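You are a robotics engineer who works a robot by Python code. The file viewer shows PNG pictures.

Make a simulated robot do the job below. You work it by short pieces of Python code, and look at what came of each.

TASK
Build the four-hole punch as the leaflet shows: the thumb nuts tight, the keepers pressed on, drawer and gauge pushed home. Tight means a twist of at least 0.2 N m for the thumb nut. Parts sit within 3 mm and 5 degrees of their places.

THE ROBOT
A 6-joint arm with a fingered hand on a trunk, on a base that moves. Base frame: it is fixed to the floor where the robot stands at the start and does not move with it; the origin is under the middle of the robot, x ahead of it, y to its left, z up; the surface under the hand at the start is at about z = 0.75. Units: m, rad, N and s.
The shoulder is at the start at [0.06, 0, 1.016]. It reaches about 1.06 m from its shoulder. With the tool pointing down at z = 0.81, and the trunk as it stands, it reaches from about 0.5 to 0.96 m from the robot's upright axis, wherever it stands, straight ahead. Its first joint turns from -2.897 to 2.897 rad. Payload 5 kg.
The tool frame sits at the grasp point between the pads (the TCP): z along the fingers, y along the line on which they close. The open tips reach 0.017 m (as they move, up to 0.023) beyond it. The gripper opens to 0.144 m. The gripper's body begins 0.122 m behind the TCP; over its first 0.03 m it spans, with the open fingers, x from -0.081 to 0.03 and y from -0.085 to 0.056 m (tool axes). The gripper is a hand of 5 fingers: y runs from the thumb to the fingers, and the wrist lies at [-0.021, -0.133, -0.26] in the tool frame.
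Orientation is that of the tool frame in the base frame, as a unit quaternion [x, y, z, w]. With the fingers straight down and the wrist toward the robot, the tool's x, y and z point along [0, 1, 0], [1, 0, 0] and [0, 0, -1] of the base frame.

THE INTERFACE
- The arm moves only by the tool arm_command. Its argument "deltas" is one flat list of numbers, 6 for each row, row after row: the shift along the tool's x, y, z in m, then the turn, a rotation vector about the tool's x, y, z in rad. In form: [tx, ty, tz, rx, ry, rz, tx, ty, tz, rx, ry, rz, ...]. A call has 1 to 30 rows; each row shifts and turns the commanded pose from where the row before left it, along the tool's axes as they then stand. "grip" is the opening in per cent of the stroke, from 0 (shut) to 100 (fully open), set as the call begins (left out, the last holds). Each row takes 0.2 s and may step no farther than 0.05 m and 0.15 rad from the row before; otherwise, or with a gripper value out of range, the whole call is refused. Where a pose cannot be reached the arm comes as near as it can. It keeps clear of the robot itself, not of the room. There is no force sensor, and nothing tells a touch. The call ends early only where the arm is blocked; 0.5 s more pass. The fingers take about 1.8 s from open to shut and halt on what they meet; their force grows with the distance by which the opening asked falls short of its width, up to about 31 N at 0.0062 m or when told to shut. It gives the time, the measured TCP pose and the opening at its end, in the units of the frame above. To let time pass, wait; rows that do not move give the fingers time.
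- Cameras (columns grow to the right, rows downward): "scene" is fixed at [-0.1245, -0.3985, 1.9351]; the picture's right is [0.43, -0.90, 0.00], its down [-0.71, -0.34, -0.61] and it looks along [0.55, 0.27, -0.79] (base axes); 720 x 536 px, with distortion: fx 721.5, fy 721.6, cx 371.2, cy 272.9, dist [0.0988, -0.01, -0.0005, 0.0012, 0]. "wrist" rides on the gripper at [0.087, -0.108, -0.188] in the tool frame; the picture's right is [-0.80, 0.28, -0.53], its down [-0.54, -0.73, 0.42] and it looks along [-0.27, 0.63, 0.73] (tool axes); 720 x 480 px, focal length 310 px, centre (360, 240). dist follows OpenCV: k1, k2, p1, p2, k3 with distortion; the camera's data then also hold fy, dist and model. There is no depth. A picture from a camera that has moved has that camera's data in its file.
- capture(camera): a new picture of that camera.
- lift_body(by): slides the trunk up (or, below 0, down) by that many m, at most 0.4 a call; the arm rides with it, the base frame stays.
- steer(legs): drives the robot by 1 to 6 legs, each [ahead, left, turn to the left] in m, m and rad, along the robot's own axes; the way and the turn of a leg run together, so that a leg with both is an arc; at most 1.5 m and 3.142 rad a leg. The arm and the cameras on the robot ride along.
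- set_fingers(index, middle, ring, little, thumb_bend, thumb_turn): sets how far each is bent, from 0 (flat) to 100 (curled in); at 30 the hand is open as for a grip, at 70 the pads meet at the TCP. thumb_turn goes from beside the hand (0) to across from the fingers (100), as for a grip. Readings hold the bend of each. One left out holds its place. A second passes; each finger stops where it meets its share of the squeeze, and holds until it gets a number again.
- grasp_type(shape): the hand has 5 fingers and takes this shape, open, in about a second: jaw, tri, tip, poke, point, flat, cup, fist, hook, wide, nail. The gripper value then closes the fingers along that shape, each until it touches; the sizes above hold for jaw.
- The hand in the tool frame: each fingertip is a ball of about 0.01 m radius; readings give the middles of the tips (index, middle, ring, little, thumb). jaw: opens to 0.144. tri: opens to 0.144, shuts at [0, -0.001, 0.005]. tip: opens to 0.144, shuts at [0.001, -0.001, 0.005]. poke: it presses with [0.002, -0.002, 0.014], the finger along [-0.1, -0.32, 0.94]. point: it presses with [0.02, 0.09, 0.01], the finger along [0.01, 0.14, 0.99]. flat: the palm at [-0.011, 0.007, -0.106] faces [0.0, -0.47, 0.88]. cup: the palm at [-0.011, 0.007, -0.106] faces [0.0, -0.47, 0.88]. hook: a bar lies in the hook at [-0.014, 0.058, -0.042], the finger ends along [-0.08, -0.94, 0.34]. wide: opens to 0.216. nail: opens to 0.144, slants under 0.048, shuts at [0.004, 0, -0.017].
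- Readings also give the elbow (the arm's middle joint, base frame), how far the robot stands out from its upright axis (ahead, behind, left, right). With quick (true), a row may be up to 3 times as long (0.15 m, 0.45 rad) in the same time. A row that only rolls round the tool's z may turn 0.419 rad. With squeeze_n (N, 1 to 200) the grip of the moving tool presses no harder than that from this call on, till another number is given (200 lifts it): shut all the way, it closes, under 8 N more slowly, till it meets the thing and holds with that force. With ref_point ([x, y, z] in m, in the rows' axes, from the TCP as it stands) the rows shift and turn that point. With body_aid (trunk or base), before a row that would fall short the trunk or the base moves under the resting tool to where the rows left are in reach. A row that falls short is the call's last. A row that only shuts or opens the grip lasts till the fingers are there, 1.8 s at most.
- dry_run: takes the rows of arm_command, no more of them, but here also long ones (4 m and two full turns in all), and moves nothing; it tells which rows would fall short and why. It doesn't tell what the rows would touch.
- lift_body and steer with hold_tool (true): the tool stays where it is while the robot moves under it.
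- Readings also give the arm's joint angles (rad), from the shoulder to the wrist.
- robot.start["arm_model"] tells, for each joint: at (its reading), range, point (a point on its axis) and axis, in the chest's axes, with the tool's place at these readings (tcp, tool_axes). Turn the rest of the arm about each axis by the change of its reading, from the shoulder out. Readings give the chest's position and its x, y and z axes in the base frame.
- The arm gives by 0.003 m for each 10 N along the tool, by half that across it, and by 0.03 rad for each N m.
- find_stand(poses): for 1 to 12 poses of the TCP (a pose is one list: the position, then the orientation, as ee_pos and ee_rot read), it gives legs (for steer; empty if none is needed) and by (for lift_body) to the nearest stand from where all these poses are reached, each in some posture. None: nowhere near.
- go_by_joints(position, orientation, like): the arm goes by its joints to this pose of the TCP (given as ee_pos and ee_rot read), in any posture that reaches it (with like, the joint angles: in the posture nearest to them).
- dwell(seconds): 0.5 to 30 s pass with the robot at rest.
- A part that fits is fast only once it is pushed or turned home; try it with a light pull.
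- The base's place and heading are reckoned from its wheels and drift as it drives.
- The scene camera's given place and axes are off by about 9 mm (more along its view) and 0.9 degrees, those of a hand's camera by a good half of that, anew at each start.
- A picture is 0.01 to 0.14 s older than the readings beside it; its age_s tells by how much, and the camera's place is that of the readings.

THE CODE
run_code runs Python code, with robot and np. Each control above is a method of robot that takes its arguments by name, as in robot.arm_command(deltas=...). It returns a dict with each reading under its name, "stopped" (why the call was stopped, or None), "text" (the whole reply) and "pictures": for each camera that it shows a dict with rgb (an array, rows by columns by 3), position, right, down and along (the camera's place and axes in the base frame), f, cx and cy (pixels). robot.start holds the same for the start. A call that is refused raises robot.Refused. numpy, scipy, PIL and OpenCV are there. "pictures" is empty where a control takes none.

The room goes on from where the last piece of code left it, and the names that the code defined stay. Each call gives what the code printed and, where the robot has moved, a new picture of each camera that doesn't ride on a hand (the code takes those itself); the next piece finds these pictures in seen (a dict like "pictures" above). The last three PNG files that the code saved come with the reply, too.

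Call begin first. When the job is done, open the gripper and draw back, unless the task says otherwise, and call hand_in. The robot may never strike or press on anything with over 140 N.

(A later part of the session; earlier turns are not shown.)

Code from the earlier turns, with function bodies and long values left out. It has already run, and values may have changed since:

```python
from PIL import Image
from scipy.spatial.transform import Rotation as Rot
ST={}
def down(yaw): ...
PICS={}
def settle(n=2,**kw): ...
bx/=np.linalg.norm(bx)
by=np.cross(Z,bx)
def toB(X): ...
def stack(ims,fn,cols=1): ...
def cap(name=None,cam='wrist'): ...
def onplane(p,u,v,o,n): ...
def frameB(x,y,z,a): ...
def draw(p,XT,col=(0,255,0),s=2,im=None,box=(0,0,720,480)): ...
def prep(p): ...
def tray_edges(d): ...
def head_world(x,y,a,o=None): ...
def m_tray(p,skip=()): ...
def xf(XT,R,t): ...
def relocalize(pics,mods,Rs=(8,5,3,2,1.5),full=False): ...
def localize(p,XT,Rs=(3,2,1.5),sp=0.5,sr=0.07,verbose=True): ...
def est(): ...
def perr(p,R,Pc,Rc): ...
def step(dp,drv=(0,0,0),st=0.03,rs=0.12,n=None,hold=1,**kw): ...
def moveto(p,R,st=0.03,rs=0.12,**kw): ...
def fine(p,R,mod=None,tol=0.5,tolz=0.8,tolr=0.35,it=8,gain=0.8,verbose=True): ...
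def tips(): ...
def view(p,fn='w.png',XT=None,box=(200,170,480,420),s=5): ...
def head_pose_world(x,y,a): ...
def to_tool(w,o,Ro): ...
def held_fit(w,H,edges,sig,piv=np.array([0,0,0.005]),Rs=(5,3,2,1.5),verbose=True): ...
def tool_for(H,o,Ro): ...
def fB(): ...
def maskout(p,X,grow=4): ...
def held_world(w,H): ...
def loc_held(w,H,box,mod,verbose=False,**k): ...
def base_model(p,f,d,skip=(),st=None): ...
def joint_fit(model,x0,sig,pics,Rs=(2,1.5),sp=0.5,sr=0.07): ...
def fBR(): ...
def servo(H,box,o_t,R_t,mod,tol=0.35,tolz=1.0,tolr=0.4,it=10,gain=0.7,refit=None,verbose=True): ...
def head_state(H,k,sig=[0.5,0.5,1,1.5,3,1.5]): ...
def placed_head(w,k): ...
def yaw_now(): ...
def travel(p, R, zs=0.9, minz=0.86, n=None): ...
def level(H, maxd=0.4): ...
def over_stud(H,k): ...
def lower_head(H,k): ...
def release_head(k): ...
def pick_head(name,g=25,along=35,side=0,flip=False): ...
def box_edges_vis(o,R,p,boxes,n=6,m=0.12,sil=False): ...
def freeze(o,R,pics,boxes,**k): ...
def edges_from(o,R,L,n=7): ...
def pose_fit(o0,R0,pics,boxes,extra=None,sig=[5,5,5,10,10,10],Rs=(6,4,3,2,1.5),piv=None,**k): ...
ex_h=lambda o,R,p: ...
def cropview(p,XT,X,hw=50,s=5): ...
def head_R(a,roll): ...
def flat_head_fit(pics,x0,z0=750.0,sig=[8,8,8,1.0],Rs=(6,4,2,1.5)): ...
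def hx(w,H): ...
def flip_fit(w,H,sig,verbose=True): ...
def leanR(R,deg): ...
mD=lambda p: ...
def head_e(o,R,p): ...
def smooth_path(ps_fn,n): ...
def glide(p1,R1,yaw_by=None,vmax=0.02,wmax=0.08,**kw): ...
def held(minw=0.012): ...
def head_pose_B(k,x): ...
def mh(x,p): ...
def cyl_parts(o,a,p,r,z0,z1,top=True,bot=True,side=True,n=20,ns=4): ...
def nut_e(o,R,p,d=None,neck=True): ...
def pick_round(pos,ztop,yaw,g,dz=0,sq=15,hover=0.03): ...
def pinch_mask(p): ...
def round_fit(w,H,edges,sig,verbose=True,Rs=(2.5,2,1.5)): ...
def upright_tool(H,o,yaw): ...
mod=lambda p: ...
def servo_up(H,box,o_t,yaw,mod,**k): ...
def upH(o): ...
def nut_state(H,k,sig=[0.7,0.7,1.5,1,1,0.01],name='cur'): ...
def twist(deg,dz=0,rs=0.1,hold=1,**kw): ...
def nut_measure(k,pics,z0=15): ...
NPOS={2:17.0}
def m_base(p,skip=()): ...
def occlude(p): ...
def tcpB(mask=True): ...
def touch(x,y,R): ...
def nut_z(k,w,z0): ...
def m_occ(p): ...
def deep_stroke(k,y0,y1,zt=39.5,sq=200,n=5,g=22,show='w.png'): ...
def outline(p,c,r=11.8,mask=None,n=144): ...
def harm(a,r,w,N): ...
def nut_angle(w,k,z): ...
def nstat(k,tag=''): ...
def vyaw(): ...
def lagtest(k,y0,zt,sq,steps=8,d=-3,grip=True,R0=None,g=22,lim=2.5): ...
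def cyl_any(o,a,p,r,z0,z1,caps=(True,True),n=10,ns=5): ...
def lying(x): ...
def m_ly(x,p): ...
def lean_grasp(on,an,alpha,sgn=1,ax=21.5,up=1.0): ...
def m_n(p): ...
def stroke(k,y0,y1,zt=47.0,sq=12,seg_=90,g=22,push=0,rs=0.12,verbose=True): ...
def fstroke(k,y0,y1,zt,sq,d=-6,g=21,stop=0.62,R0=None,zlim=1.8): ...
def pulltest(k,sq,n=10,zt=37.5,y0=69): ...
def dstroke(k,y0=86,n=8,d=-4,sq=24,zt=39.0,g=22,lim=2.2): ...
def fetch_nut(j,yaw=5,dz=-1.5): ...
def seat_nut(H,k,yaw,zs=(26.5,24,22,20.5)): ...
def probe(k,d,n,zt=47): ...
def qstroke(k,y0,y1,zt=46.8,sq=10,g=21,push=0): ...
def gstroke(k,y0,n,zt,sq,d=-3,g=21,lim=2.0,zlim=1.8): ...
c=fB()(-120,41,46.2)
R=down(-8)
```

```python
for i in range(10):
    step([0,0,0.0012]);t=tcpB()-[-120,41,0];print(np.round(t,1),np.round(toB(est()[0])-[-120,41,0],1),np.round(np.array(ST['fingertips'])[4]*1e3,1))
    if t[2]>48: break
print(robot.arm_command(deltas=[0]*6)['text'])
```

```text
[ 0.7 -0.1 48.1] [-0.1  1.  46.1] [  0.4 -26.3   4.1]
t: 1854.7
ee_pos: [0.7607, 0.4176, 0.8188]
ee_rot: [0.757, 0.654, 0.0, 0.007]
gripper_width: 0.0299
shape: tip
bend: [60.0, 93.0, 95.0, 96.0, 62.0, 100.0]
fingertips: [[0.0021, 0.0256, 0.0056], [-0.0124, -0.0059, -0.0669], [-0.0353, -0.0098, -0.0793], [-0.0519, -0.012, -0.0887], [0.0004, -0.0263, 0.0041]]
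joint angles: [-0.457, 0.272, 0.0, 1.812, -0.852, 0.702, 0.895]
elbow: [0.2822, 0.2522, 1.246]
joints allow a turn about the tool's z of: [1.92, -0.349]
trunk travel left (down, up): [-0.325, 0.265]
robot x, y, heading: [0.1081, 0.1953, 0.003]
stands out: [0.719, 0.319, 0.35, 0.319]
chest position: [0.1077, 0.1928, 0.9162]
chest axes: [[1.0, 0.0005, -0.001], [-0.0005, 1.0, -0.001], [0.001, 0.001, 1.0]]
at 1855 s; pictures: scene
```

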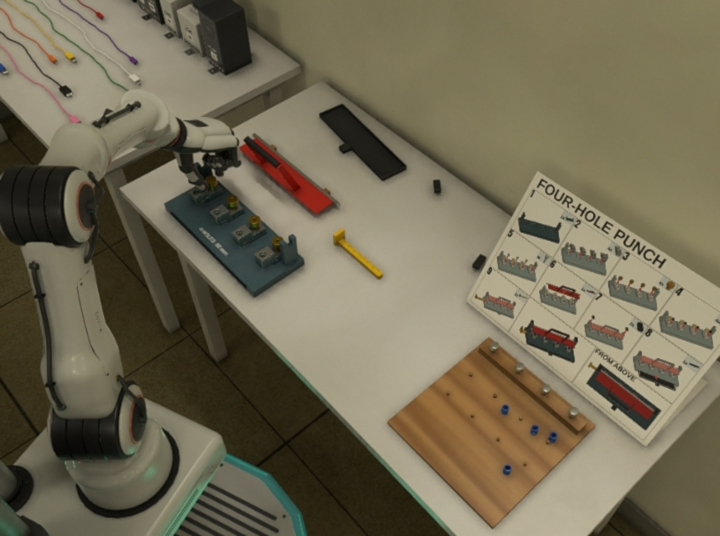

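```python
def fine(p,R,mod=None,tol=0.5,tolz=0.8,tolr=0.35,it=8,gain=0.8,verbose=True):
    cum=np.zeros(3);P0=None
    for i in range(it):
        if mod:
            w=cap('cur');localize(w,mod(w),verbose=False);Pc,Rc=w['Pt'],w['Rt']
        else: Pc,Rc=est()
        if P0 is None: P0=Pc.copy()
        ex=cum-(Pc-P0)
        if i>=3 and np.linalg.norm(ex)>0.0028:
            print('WINDUP',np.round(ex*1e3,1));step(-ex*0.8)
            if mod: w=cap('cur');localize(w,mod(w),verbose=False);Pc,Rc=w['Pt'],w['Rt']
            dp,dr=perr(p,R,Pc,Rc);break
        dp,dr=perr(p,R,Pc,Rc)
        ok=np.linalg.norm(dp[:2])*1e3<tol and abs(dp[2])*1e3<tolz and np.degrees(np.linalg.norm(dr))<tolr
        if ok or i==it-1: break
        step(dp*gain,dr*gain);cum+=dp*gain
        if i==0 and np.linalg.norm(dp)>0.004: cum[:]=0;P0=None
    if verbose: print('fine',i,'err',np.round(-dp*1e3,2),np.round(-np.degrees(dr),2),'vis-est',np.round((Pc-est()[0])*1e3,1),'t',ST['t'])
    return Pc,Rc
gstroke(0,-2,8,47.2,16,d=-5,lim=2.8)
```

```text
open yaw -2.2 tcp [ 0.2 -0.1 47.3] nut z 12.96 ang 20.3 (0.13) w 29.8 idx [ 2.1 25.6  5.6] th [  0.  -25.5   4. ]
   0 lag -0.04 off 0.1 -0.3 -0.2 ang 25 idx 1.3 th 0.1 w 17.2
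   -5 lag 0.11 off 0.8 -0.5 -0.1 ang 21 idx 1.3 th -1.7 w 17.0
   -10 lag 0.06 off 0.2 -0.0 -1.1 ang 16 idx 1.3 th -1.7 w 16.9
   -15 lag 0.09 off -0.1 0.0 -1.3 ang 10 idx 1.3 th -1.1 w 17.1
   -20 lag 0.25 off -0.0 0.2 -1.5 ang 6 idx 1.3 th -1.1 w 17.0
   -25 lag -0.01 off -0.1 0.2 -1.4 ang 4 idx 1.3 th -1.1 w 17.0
   -30 lag 0.09 off -0.4 0.7 -1.9 ang 22 idx 1.3 th -1.1 w 17.0
   -35 lag -0.01 off -0.3 0.7 -1.8 ang 20 idx 1.3 th -1.1 w 17.0
   -40 lag 0.16 off -0.2 0.8 -1.9 ang 18 idx 1.3 th -1.1 w 17.0
open yaw -42.2 tcp [ 0.1  0.2 45.8] nut z 13.31 ang 15.9 (0.17) w 29.0 idx [ 0.3 24.7  5.1] th [ -0.2 -28.9   4.2]
   open lag 0.03 | turned -40 nut -4.4 (mod 30) None
at 1868 s; pictures: scene, w.png
```

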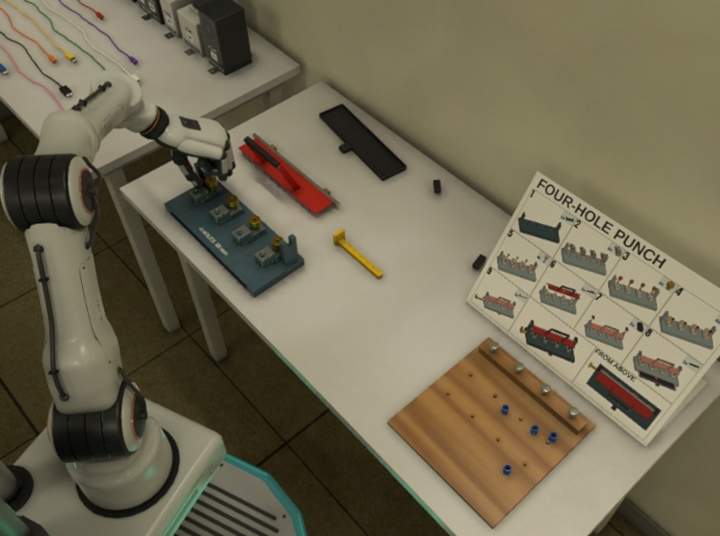

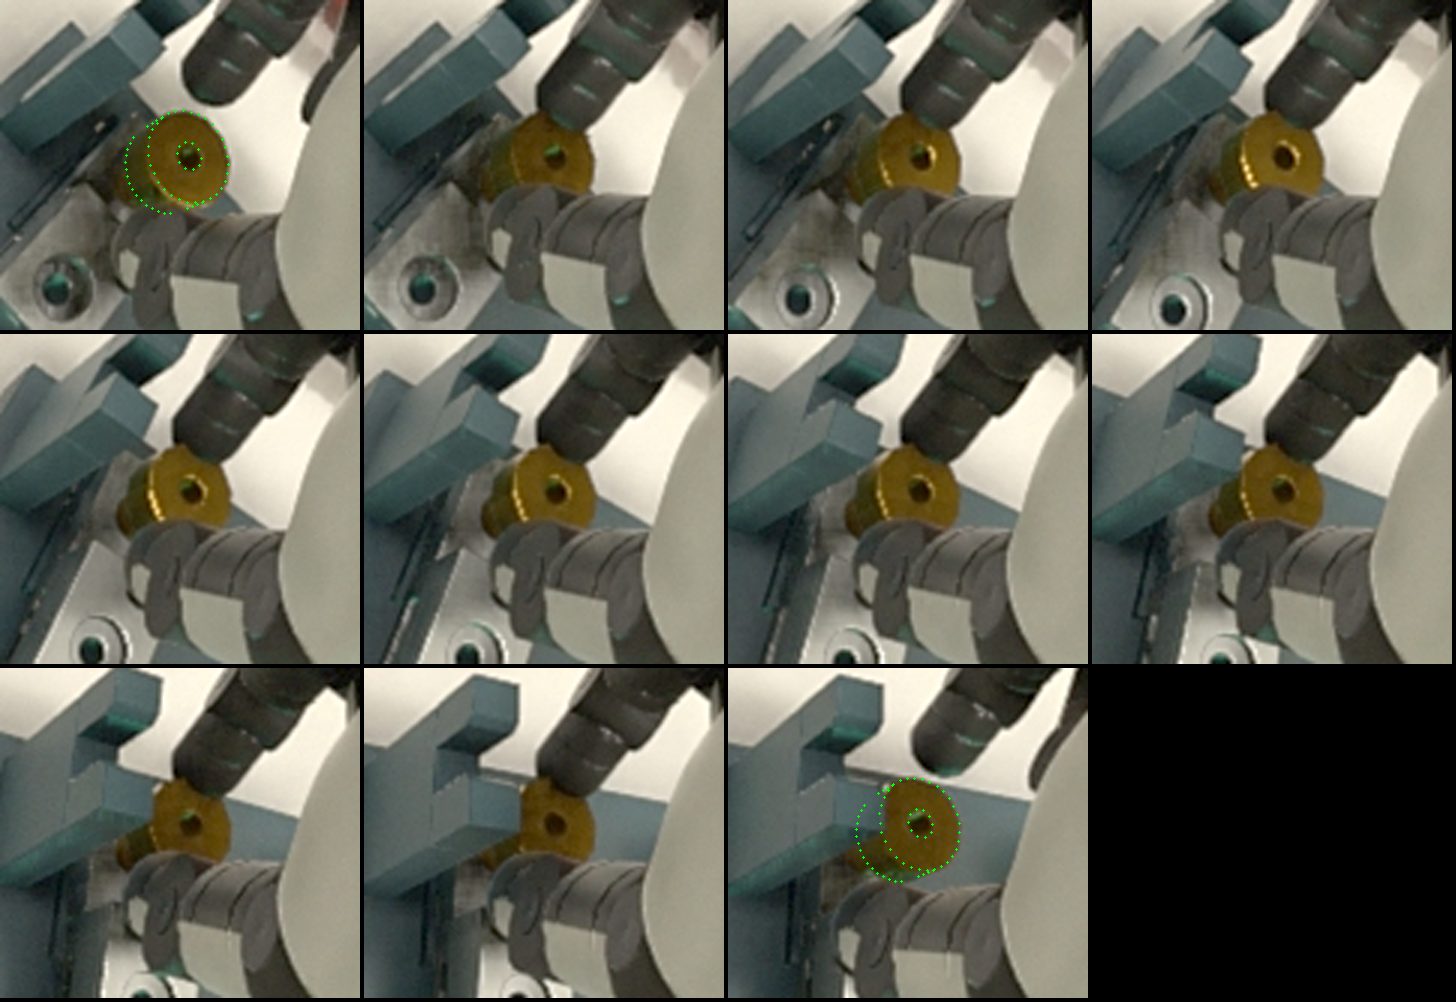

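```python
def cstroke(k,y0,n,zt,sq,d=-9,g=21,lim=2.6,zlim=1.8,stop=0.7):
    xk=-120+80*k;c=fB()(xk,41,zt);settle(1,grip=g)
    dy=y0-((yaw_now()+210)%360-210)
    if abs(dy)>1: twist(0,dz=1.0,hold=0);twist(dy,rs=0.15,hold=0)
    fine(c,down(y0),m_occ,tol=0.5,tolz=0.4,tolr=0.5,it=6,verbose=False)
    z,im,t=nstat(k,'open');NPOS[k]=z;ya=PICS['cur']['yaw'];a0=PICS['cur']['ang']
    settle(1,grip=0,squeeze_n=sq);settle(1);why=None;L=[];A=[];ims=[im]
    for i in range(n+1):
        if i: twist(d,hold=2)
        y,t=vyaw();t=t-[xk,41,zt];lag=y-(ya+d*i);L.append(lag);A.append(nut_angle(PICS['cur'],k,z)[0]);ft=np.array(ST['fingertips'])*1e3
        if np.linalg.norm(t[:2])>lim or t[2]>zlim or ST['gripper_width']<0.010 or abs(ft[4,0])>5: why='slide';break
        if lag>stop: why='lag';break
    ims.append(view(PICS['cur'],box=(290,255,410,365),s=3))
    settle(1,grip=g);settle(1);stack(ims,'w.png',2)
    dA=(np.diff(A)+20)%30-20
    print('  lag',np.round(L,2),'dang',np.round(dA),'sum %.0f of %d'%(dA.sum(),d*i),why)
    return why,dA.sum()/(d*max(i,1))
for j in range(4):
    why,f=cstroke(0,6,6,47.1,16)
    if why or f<0.55: break
```

```text
open yaw 5.9 tcp [-0.1  0.3 47.3] nut z 12.99 ang 15.2 (0.16) w 30.2 idx [ 0.3 24.7  5.1] th [ -0.2 -27.8   4.1]
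  lag [-0.01  0.05  0.19  0.22  0.16  0.14  0.1 ] dang [ -1. -12.  -7. -10.  -7.  -6.] sum -45 of -54 None
open yaw 5.9 tcp [-0.3  0.4 47.4] nut z 12.92 ang 1.5 (0.10) w 29.5 idx [ 0.1 25.7  5.5] th [ -0.3 -25.7   5. ]
  lag [0.   0.12 0.31 0.95] dang [-1. -4. -8.] sum -13 of -27 lag
at 1892 s; pictures: scene, w.png
```

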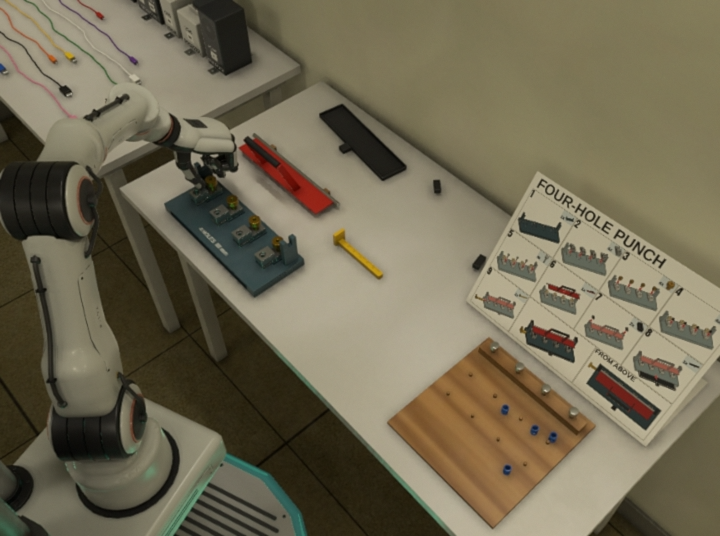

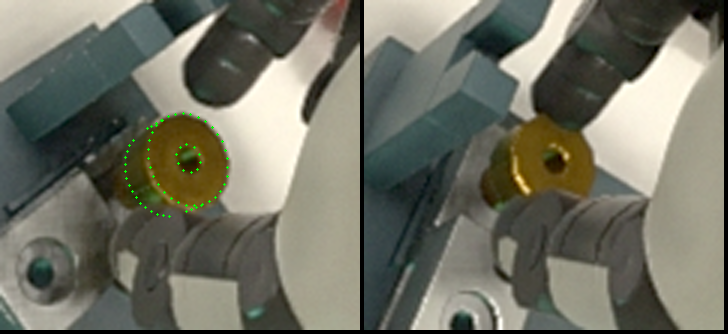

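```python
gstroke(0,-2,9,47.0,24,d=-4,lim=2.6)
```

```text
open yaw -2.1 tcp [ 0.1  0.4 47.1] nut z 12.91 ang 21.2 (0.11) w 30.3 idx [ 0.8 26.1  6.6] th [  0.5 -26.1   4.5]
   0 lag 0.06 off -0.0 0.0 0.0 ang 21 idx 1.3 th 0.2 w 16.4
   -4 lag 0.06 off 0.5 0.1 0.3 ang 23 idx 1.3 th -1.2 w 16.3
   -8 lag 0.18 off 0.9 0.3 -0.0 ang 20 idx 0.6 th -1.5 w 16.2
   -12 lag 0.22 off 0.6 0.7 -1.0 ang 17 idx 0.6 th -2.8 w 15.9
   -16 lag 0.26 off 0.5 0.8 -1.0 ang 16 idx 0.6 th -1.5 w 15.8
   -20 lag 0.31 off -0.0 0.9 -0.6 ang 9 idx 0.6 th -1.5 w 15.8
   -24 lag 0.46 off -0.1 1.1 -1.0 ang 7 idx 0.6 th -0.9 w 15.8
   -28 lag 0.27 off -0.2 0.8 -1.0 ang 7 idx 1.4 th -0.9 w 15.9
   -32 lag 0.16 off -0.2 1.5 -1.7 ang 26 idx 1.4 th -0.9 w 15.9
   -36 lag 0.33 off 0.1 1.4 -1.5 ang 19 idx 1.4 th -0.9 w 15.9
open yaw -38.2 tcp [-0.1  1.1 45.4] nut z 13.32 ang 24.8 (0.10) w 30.0 idx [ 0.  26.4  5. ] th [  0.3 -26.7   4.4]
   open lag -0.09 | turned -36 nut 3.7 (mod 30) None
at 1907 s; pictures: scene, w.png
```

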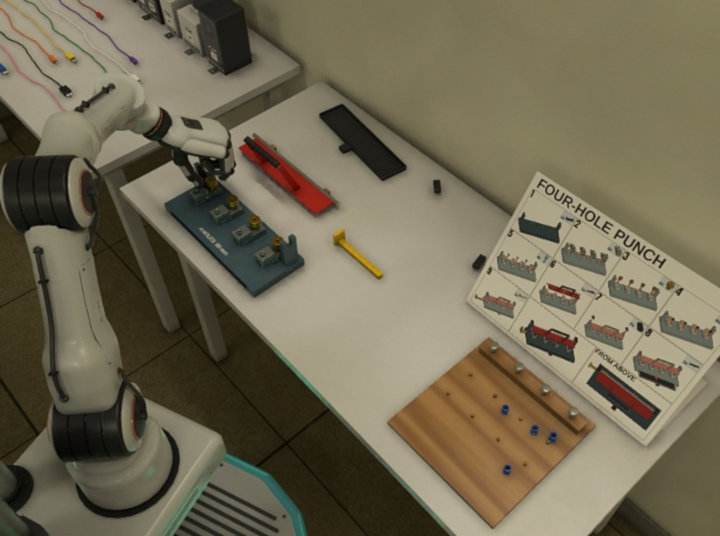

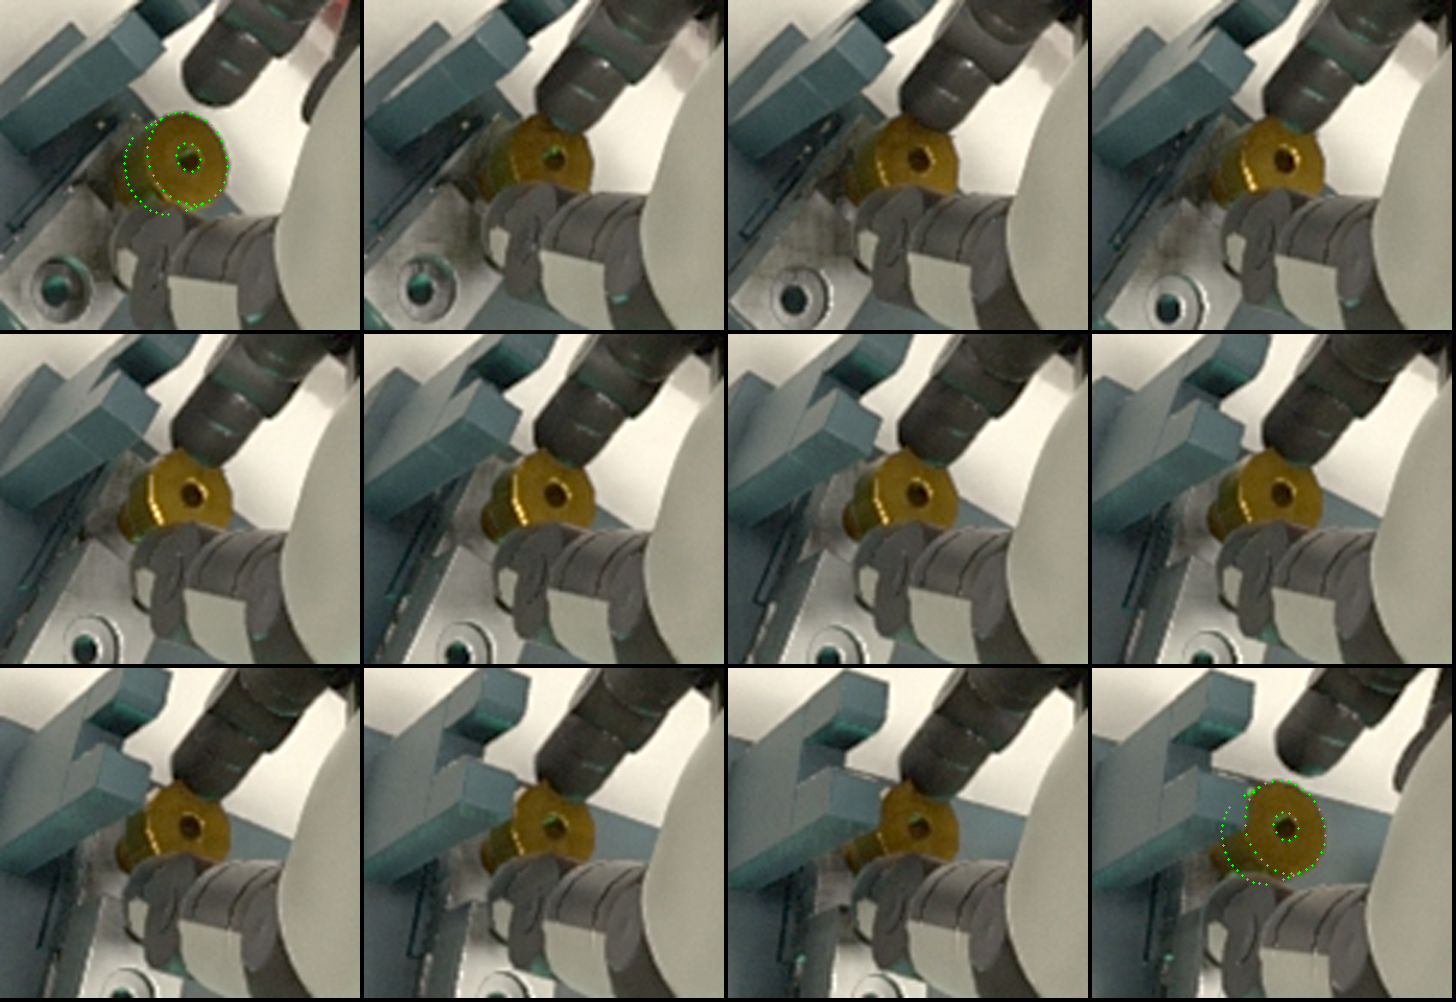

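```python
for j in range(3):
    why,f=cstroke(0,0,7,47.0,27,d=-5,stop=1.1)
    if why or f<0.4: break
```

```text
open yaw -0.3 tcp [ 0.3  0.  47.2] nut z 12.86 ang 25.5 (0.11) w 29.2 idx [ 0.  26.4  5. ] th [ -0.2 -26.5   4.4]
  lag [ 0.09 -0.4   0.37] dang [-2. -1.] sum -3 of -10 slide
at 1917 s; pictures: scene, w.png
```

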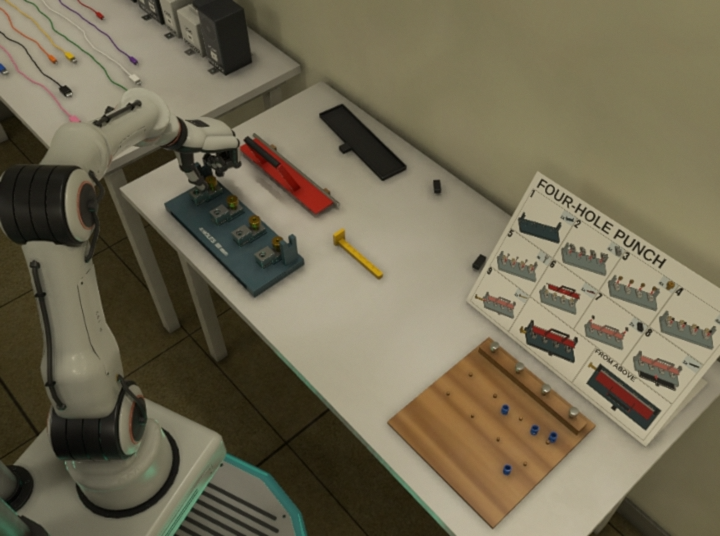

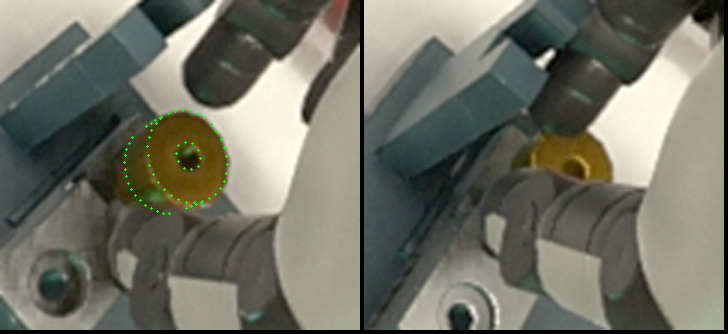

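```python
def tstroke(k,y0,n,zt,sq,d=-4,g=21,lim=2.6,zlim=2.0,tilt=6,push=2.0):
    xk=-120+80*k;R=down(y0)@Rot.from_rotvec([np.radians(tilt),0,0]).as_matrix();c=fB()(xk,41,zt)+down(y0)[:,1]*0.0004;settle(1,grip=g)
    twist(0,dz=2.0,hold=0)
    dy=y0-((yaw_now()+210)%360-210)
    if abs(dy)>1: twist(dy,rs=0.15,hold=0)
    fine(c+[0,0,0.003],R,m_occ,tol=0.7,tolz=0.6,tolr=0.6,it=4,verbose=False)
    fine(c,R,m_occ,tol=0.45,tolz=0.4,tolr=0.5,it=6,verbose=False)
    z,im,t=nstat(k,'open');NPOS[k]=z;ya=PICS['cur']['yaw'];a0=PICS['cur']['ang']
    settle(1,grip=0,squeeze_n=sq);twist(0,dz=-push);why=None;ims=[im]
    for i in range(n+1):
        if i: twist(d,hold=2)
        y,t=vyaw();t=t-[xk,41,zt];lag=y-(ya+d*i);ft=np.array(ST['fingertips'])*1e3;w=PICS['cur']
        tt=w['Rt'].T@(bx*t[0]+by*t[1]);print('   %d lag %.2f off %.1f %.1f %.1f ang %.0f idx %.1f th %.1f w %.1f'%(d*i,lag,tt[0],tt[1],t[2],nut_angle(w,k,z)[0],ft[0,0],ft[4,0],ST['gripper_width']*1e3))
        ims.append(view(w,box=(290,255,410,365),s=3))
        if np.linalg.norm(t[:2])>lim or t[2]>zlim or ST['gripper_width']<0.010 or abs(ft[4,0])>6: why='slide';break
    twist(0,dz=push,hold=0);settle(1,grip=g);settle(1);z,im,t=nstat(k,'open');ims.append(im)
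    print('   open lag %.2f'%(PICS['cur']['yaw']-(ya+d*i)),'| turned',d*i,'nut %.1f (mod 30)'%((PICS['cur']['ang']-a0+15)%30-15),why);stack(ims,'w.png',4)
    return why
nstat(0,'now');tstroke(0,-4,8,44.8,27)
```

```text
now yaw -10.1 tcp [ 0.1  0.7 47.2] nut z 13.07 ang 23.5 (0.12) w 28.5 idx [ 0.2 25.7  6.1] th [ -0.6 -27.2   3.9]
open yaw -3.7 tcp [-0.1  0.4 44.7] nut z 12.85 ang 23.7 (0.12) w 30.7 idx [ 0.2 25.7  6.1] th [ -0.1 -25.8   3.8]
   0 lag 0.07 off -0.3 0.2 -0.3 ang 25 idx 0.2 th -0.1 w 22.3
   -4 lag 0.08 off -0.1 0.2 -0.7 ang 27 idx 0.2 th -0.1 w 22.2
   -8 lag 0.14 off -0.3 0.6 -1.7 ang 22 idx 0.2 th -3.4 w 21.7
   -12 lag 0.10 off -1.3 1.4 -2.5 ang 17 idx 1.3 th -1.5 w 21.7
   -16 lag -0.28 off -1.0 1.2 -2.7 ang 11 idx 1.3 th -2.6 w 21.7
   -20 lag -0.24 off -1.4 1.5 -2.6 ang 21 idx 3.2 th 0.6 w 20.4
   -24 lag -0.34 off -0.8 1.5 -2.5 ang 18 idx 3.2 th -1.6 w 20.1
   -28 lag -0.13 off -0.5 1.5 -2.6 ang 23 idx 3.2 th -1.6 w 20.4
   -32 lag 0.39 off -0.2 1.4 -2.6 ang 24 idx 3.2 th -0.7 w 19.9
open yaw -35.7 tcp [ 0.1  1.1 42.1] nut z 13.11 ang 25.3 (0.17) w 30.5 idx [ 2.2 21.1  4.8] th [  0.1 -26.7   4.3]
   open lag -0.01 | turned -32 nut 1.6 (mod 30) None
at 1932 s; pictures: scene, w.png
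```

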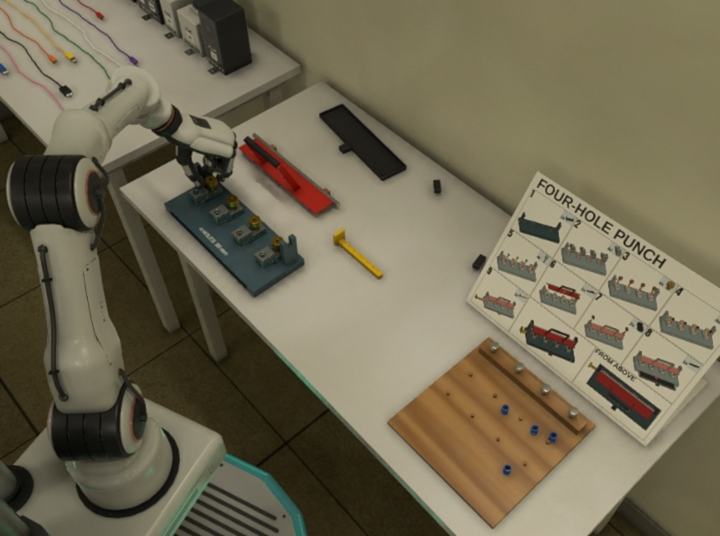

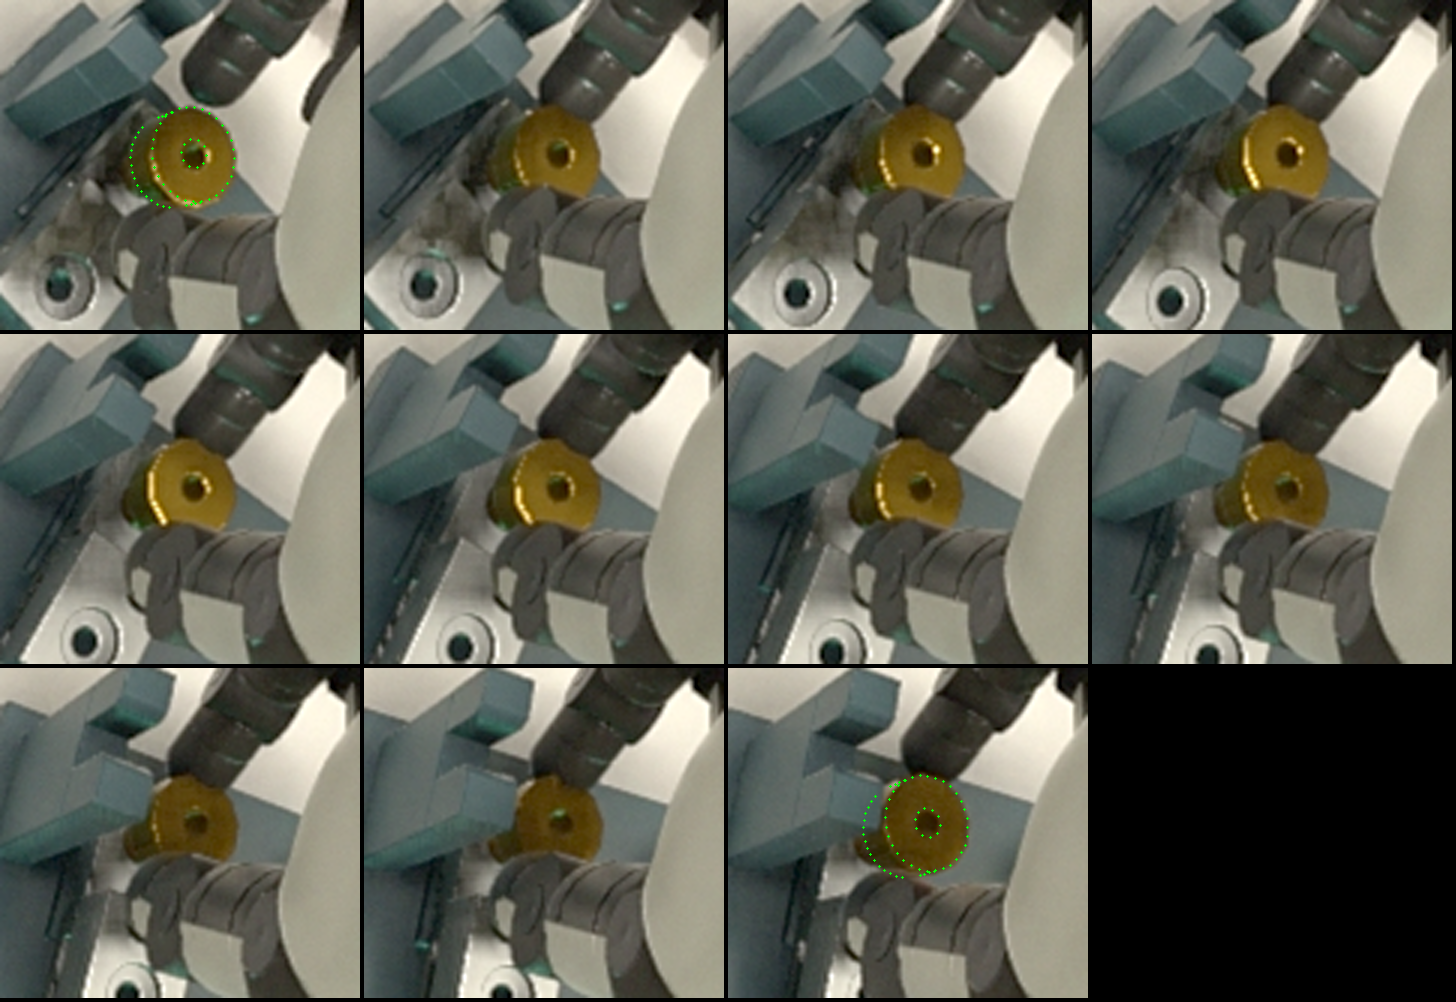

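```python
def look_nut(k,yaw=-6,zt=49,n=2):
    xk=-120+80*k;settle(1,grip=21);t=tcpB();twist(0,dz=max(zt-t[2],0),hold=0)
    dy=yaw-yaw_now()
    if abs(dy)>1: twist(dy,rs=0.15,hold=0)
    fine(fB()(xk,41,zt),down(yaw),m_occ,tol=0.7,tolz=0.7,tolr=0.6,it=4,verbose=False)
    z,im,t=nstat(k,'look');return PICS['cur']['ang'],im
a0,i0=look_nut(0)
tstroke(0,-8,7,44.4,31,d=-3,tilt=5,push=1.5)
a1,i1=look_nut(0);print(a0,a1,(a1-a0+20)%30-20);stack([i0,i1],'a.png',2)
```

```text
look yaw -6.2 tcp [ 0.3 -0.4 49.2] nut z 13.19 ang 24.9 (0.13) w 33.2 idx [ 0.1 25.9  5.3] th [  0.1 -26.7   4.3]
open yaw -8.1 tcp [ 0.3  0.5 44.7] nut z 12.88 ang 20.6 (0.10) w 33.2 idx [ 0.1 25.9  5.3] th [  0.1 -26.7   4.3]
   0 lag 0.01 off -0.3 0.6 -0.0 ang 22 idx 1.2 th 0.1 w 20.2
   -3 lag 0.02 off -0.9 0.9 -0.7 ang 24 idx 1.2 th 0.1 w 20.1
   -6 lag 0.07 off -1.2 1.0 -0.9 ang 20 idx 1.2 th -1.1 w 20.1
   -9 lag -0.19 off -1.0 1.5 -1.7 ang 17 idx 1.2 th -1.8 w 20.1
   -12 lag 0.09 off -0.9 1.6 -1.6 ang 21 idx 1.2 th -1.8 w 19.6
   -15 lag -0.11 off -1.8 2.0 -1.6 ang 21 idx 3.2 th -0.7 w 19.2
open yaw -23.0 tcp [ 1.2  1.7 42.8] nut z 12.78 ang 23.3 (0.09) w 31.7 idx [ 1.2 24.7  5.9] th [  0.2 -26.7   4.1]
   open lag 0.07 | turned -15 nut 2.7 (mod 30) slide
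look yaw -6.1 tcp [-0.  -0.4 49.1] nut z 13.03 ang 23.3 (0.13) w 31.8 idx [ 1.2 24.7  5.9] th [  0.2 -26.7   4.1]
24.94978262316188 23.274186481583456 -1.6755961415784242
at 1952 s; pictures: scene, w.png, a.png
```

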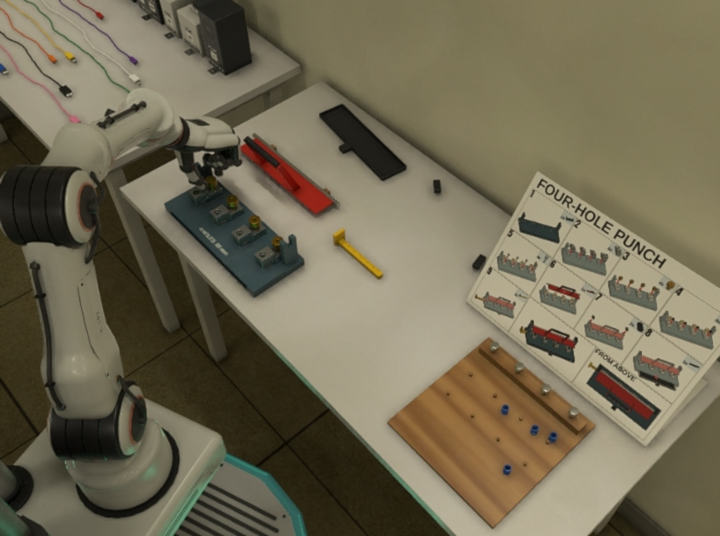

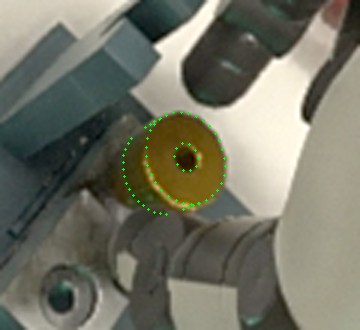

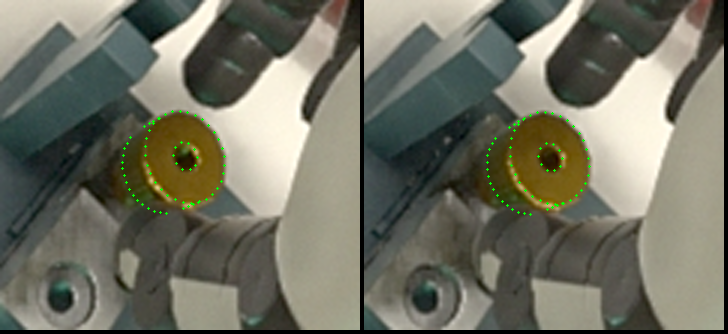

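```python
twist(-14-yaw_now())
fine(fB()(-120,41,48),down(-14),m_occ,tol=0.5,tolz=0.6,it=5)
zs=[]
for i in range(6):
    step([0,0,-0.0007]);t=tcpB()-[-120,41,0];zs.append(t[2]);print(np.round(t,1),np.round(toB(est()[0])-[-120,41,0],1),np.round(np.array(ST['fingertips'])[4]*1e3,1))
step([0,0,0.0042]);print(tcpB())
```

```text
fine 4 err [ 0.2  -1.04 -0.15] [0.24 0.17 0.45] vis-est [-1.1  0.1  0.3] t 1954.9
[ 0.1  0.2 48. ] [ 0.1  2.3 48.4] [  0.2 -26.7   4.1]
[ 0.5  0.9 46.5] [ 0.4  2.1 46.2] [  0.2 -26.7   4.1]
[ 0.1  0.6 45.9] [-0.2  2.5 45.9] [  0.2 -26.7   4.1]
[ 0.   0.5 46.6] [-0.4  2.2 46.8] [ -0.5 -25.8   4.8]
[-0.4  0.1 45.6] [-0.5  1.7 45.5] [ -0.5 -25.8   4.2]
[-0.5  0.3 46.2] [-0.3  1.7 45.7] [ -0.5 -25.8   4.2]
[-120.0988   40.4416   47.7631]
at 1959 s; pictures: scene
```

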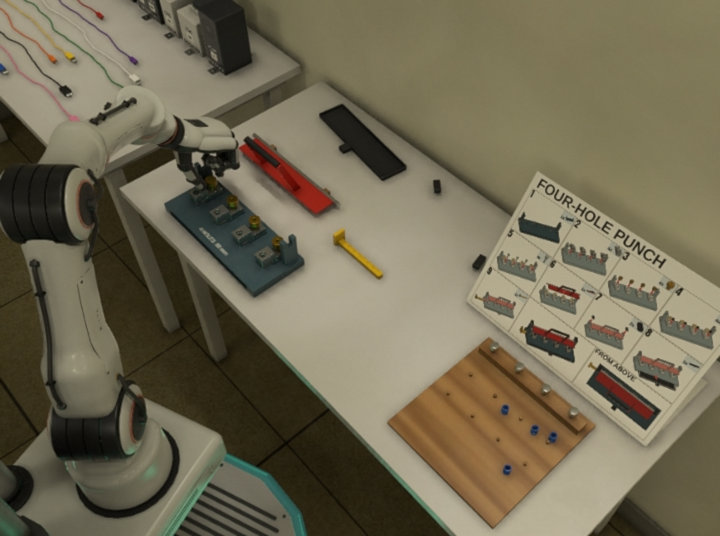

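```python
gstroke(0,-12,8,46.2,28,d=-3,lim=2.4)
a2,i2=look_nut(0);print(a1,a2,(a2-a1+25)%30-25)
```

```text
open yaw -12.0 tcp [ 0.3 -0.2 46.4] nut z 12.80 ang 24.1 (0.12) w 30.5 idx [ 1.2 24.7  5.9] th [  0.  -25.8   3.9]
   0 lag -0.13 off 1.1 -1.2 -0.7 ang 24 idx 8.9 th -0.3 w 18.3
   -3 lag 0.64 off 5.0 -0.6 -0.5 ang 17 idx 2.9 th 4.7 w 17.3
open yaw -14.9 tcp [ 0.   0.5 46.6] nut z 12.65 ang 20.7 (0.14) w 29.6 idx [-0.6 25.1  6.7] th [ -2.4 -26.8   5.8]
   open lag 0.06 | turned -3 nut -3.4 (mod 30) slide
look yaw -6.1 tcp [-0.6 -0.1 49.6] nut z 12.95 ang 19.1 (0.15) w 29.3 idx [-0.6 25.1  6.7] th [  0.9 -25.6   5.3]
23.274186481583456 19.101836492024397 -4.172349989559059
at 1971 s; pictures: scene, w.png
```

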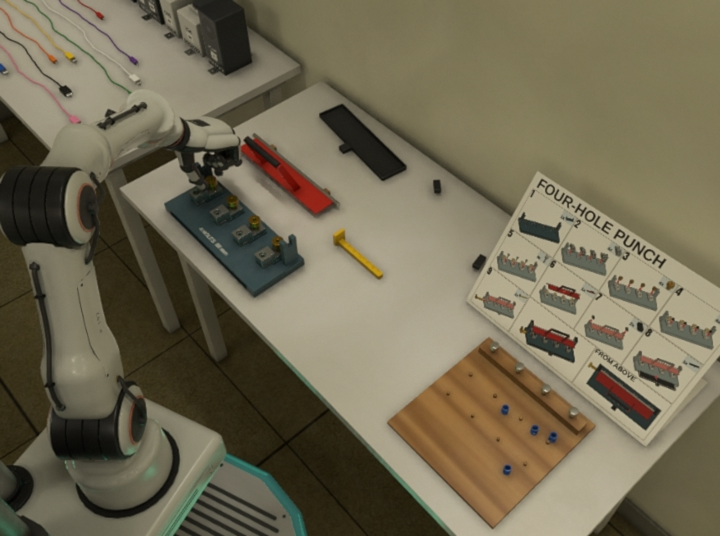

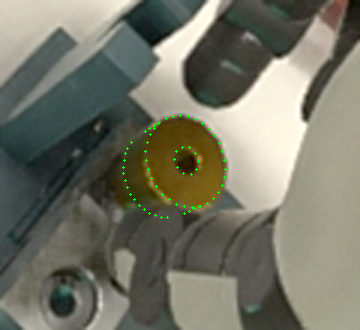

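```python
gstroke(0,2,10,46.9,25,d=-3,lim=2.4)
im=np.array(Image.open('w.png'));Image.fromarray(im).save('a.png')
a3,i3=look_nut(0);print(a2,a3,(a3-a2+25)%30-25)
```

```text
open yaw 1.9 tcp [ 0.1  0.1 47. ] nut z 12.88 ang 18.9 (0.13) w 32.1 idx [-0.6 25.1  6.7] th [  0.1 -26.8   3.3]
   0 lag 0.12 off 0.0 0.0 0.1 ang 18 idx 1.8 th -0.1 w 18.0
   -3 lag 0.34 off 0.3 0.1 0.1 ang 18 idx 1.8 th -0.6 w 17.8
   -6 lag 0.37 off 0.7 0.2 0.1 ang 20 idx 1.8 th -1.5 w 17.8
   -9 lag 0.24 off 0.6 -0.0 0.2 ang 16 idx 1.8 th -1.5 w 17.3
   -12 lag 0.54 off 0.5 0.0 0.2 ang 15 idx 1.3 th -1.5 w 17.0
   -15 lag 0.57 off 0.1 0.5 -0.4 ang 14 idx 1.3 th -0.6 w 17.2
   -18 lag 0.66 off -0.1 0.5 -0.7 ang 10 idx 1.3 th -0.6 w 17.2
   -21 lag 0.59 off -0.9 0.6 -1.1 ang 6 idx 2.0 th -0.9 w 17.4
   -24 lag 0.59 off -0.6 0.5 -0.8 ang 7 idx 2.0 th -0.9 w 17.4
   -27 lag 0.60 off 2.0 0.5 -0.5 ang 19 idx 1.9 th 9.0 w 18.3
   -30 lag 0.14 off 1.4 0.8 -0.9 ang 28 idx 4.6 th 8.6 w 17.7
open yaw -28.1 tcp [ 0.7  1.2 45.8] nut z 13.12 ang 8.1 (0.16) w 32.9 idx [-0.2 25.3  6.8] th [ -1.9 -28.4   4.5]
   open lag -0.06 | turned -30 nut -10.8 (mod 30) None
look yaw -6.1 tcp [ 0.4  0.4 49.1] nut z 13.11 ang 8.2 (0.14) w 31.4 idx [-0.2 25.3  6.8] th [ -0.8 -27.3   2.8]
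19.101836492024397 8.193524893849123 -10.908311598175274
at 1989 s; pictures: scene, a.png, w.png
```

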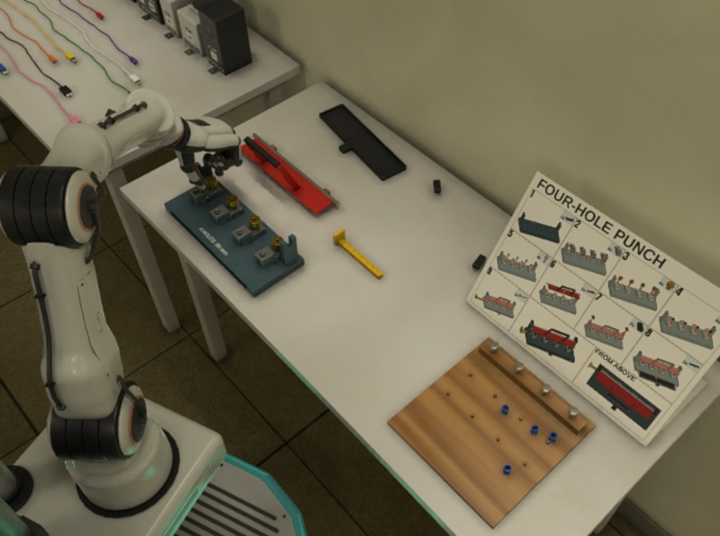

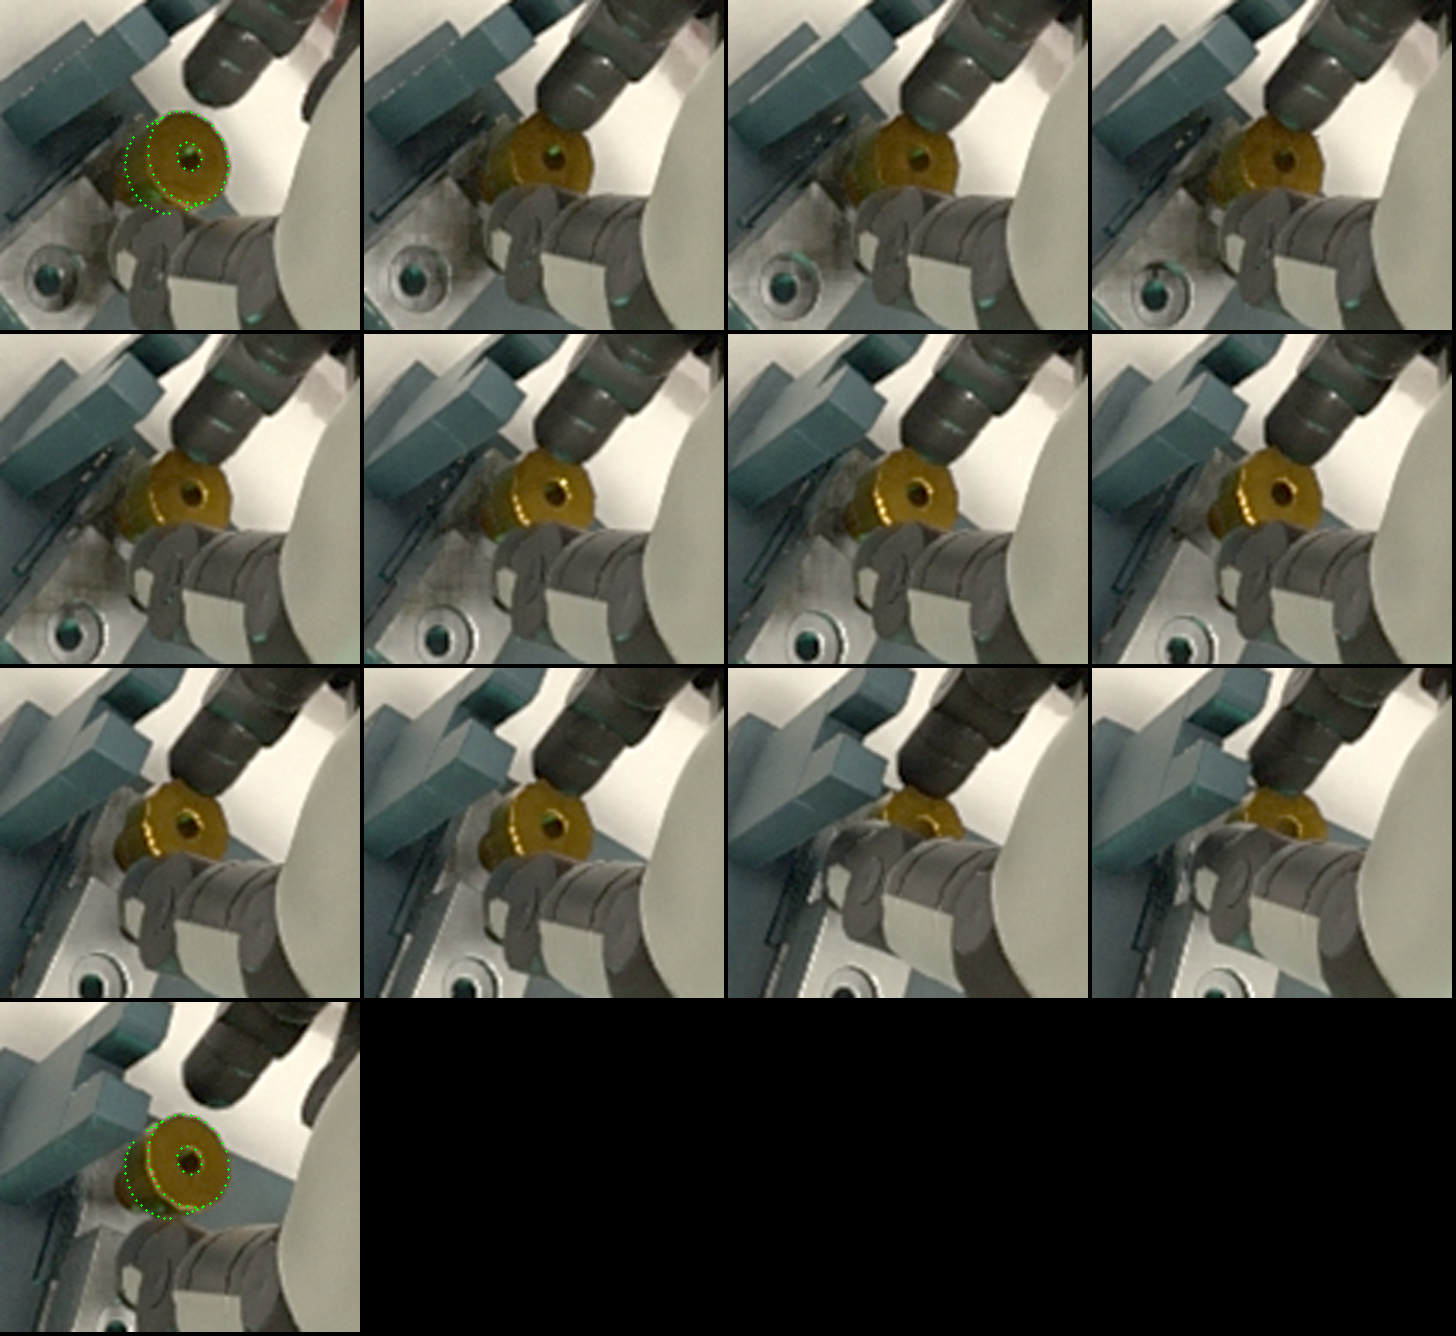

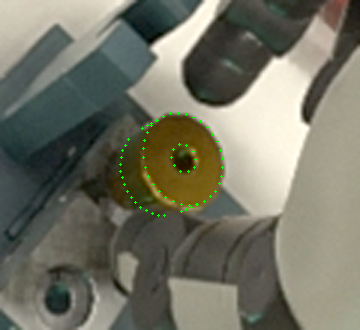

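```python
gstroke(0,-5,8,46.8,28,d=-3,lim=2.0)
im=np.array(Image.open('w.png'));Image.fromarray(im).save('a.png')
a4,i3=look_nut(0);print(a3,a4,(a4-a3+25)%30-25)
```

```text
WINDUP [ 0.8  0.  -2.8]
open yaw -4.9 tcp [ 0.5 -0.9 47. ] nut z 13.05 ang 7.2 (0.10) w 32.8 idx [-0.2 25.3  6.8] th [  0.4 -26.1   3.9]
   0 lag -0.07 off -0.4 -0.9 0.5 ang 6 idx 2.1 th -0.3 w 16.5
   -3 lag 0.52 off -0.5 -0.7 0.1 ang 7 idx 2.6 th -0.3 w 15.8
   -6 lag 0.39 off -1.9 -0.3 -0.4 ang 8 idx 5.1 th -0.3 w 15.8
   -9 lag 0.53 off 0.7 -0.0 -0.8 ang 6 idx 0.6 th -2.0 w 15.5
   -12 lag 0.53 off -1.3 0.0 -0.8 ang 2 idx 4.7 th 0.1 w 15.5
   -15 lag 0.80 off 0.2 0.0 -1.1 ang 25 idx 1.1 th 0.7 w 15.6
   -18 lag 0.82 off -0.3 -0.2 -1.1 ang 19 idx 1.1 th 2.6 w 16.5
   -21 lag 0.90 off -0.5 -0.0 -1.0 ang 21 idx 1.1 th 0.6 w 16.4
   -24 lag 1.01 off -0.4 0.2 -1.1 ang 17 idx 1.6 th 0.6 w 16.3
open yaw -28.7 tcp [ 0.2  0.1 45.8] nut z 13.11 ang 23.4 (0.09) w 28.9 idx [ 0.3 26.2  5.9] th [ -0.3 -27.6   5.2]
   open lag 0.27 | turned -24 nut -13.8 (mod 30) None
look yaw -6.3 tcp [-0.  -0.4 49.2] nut z 12.98 ang 22.5 (0.13) w 30.7 idx [ 0.3 26.2  5.9] th [  0.  -27.4   3.5]
8.193524893849123 22.498527274559898 -15.694997619289225
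at 2008 s; pictures: scene, a.png, w.png
```

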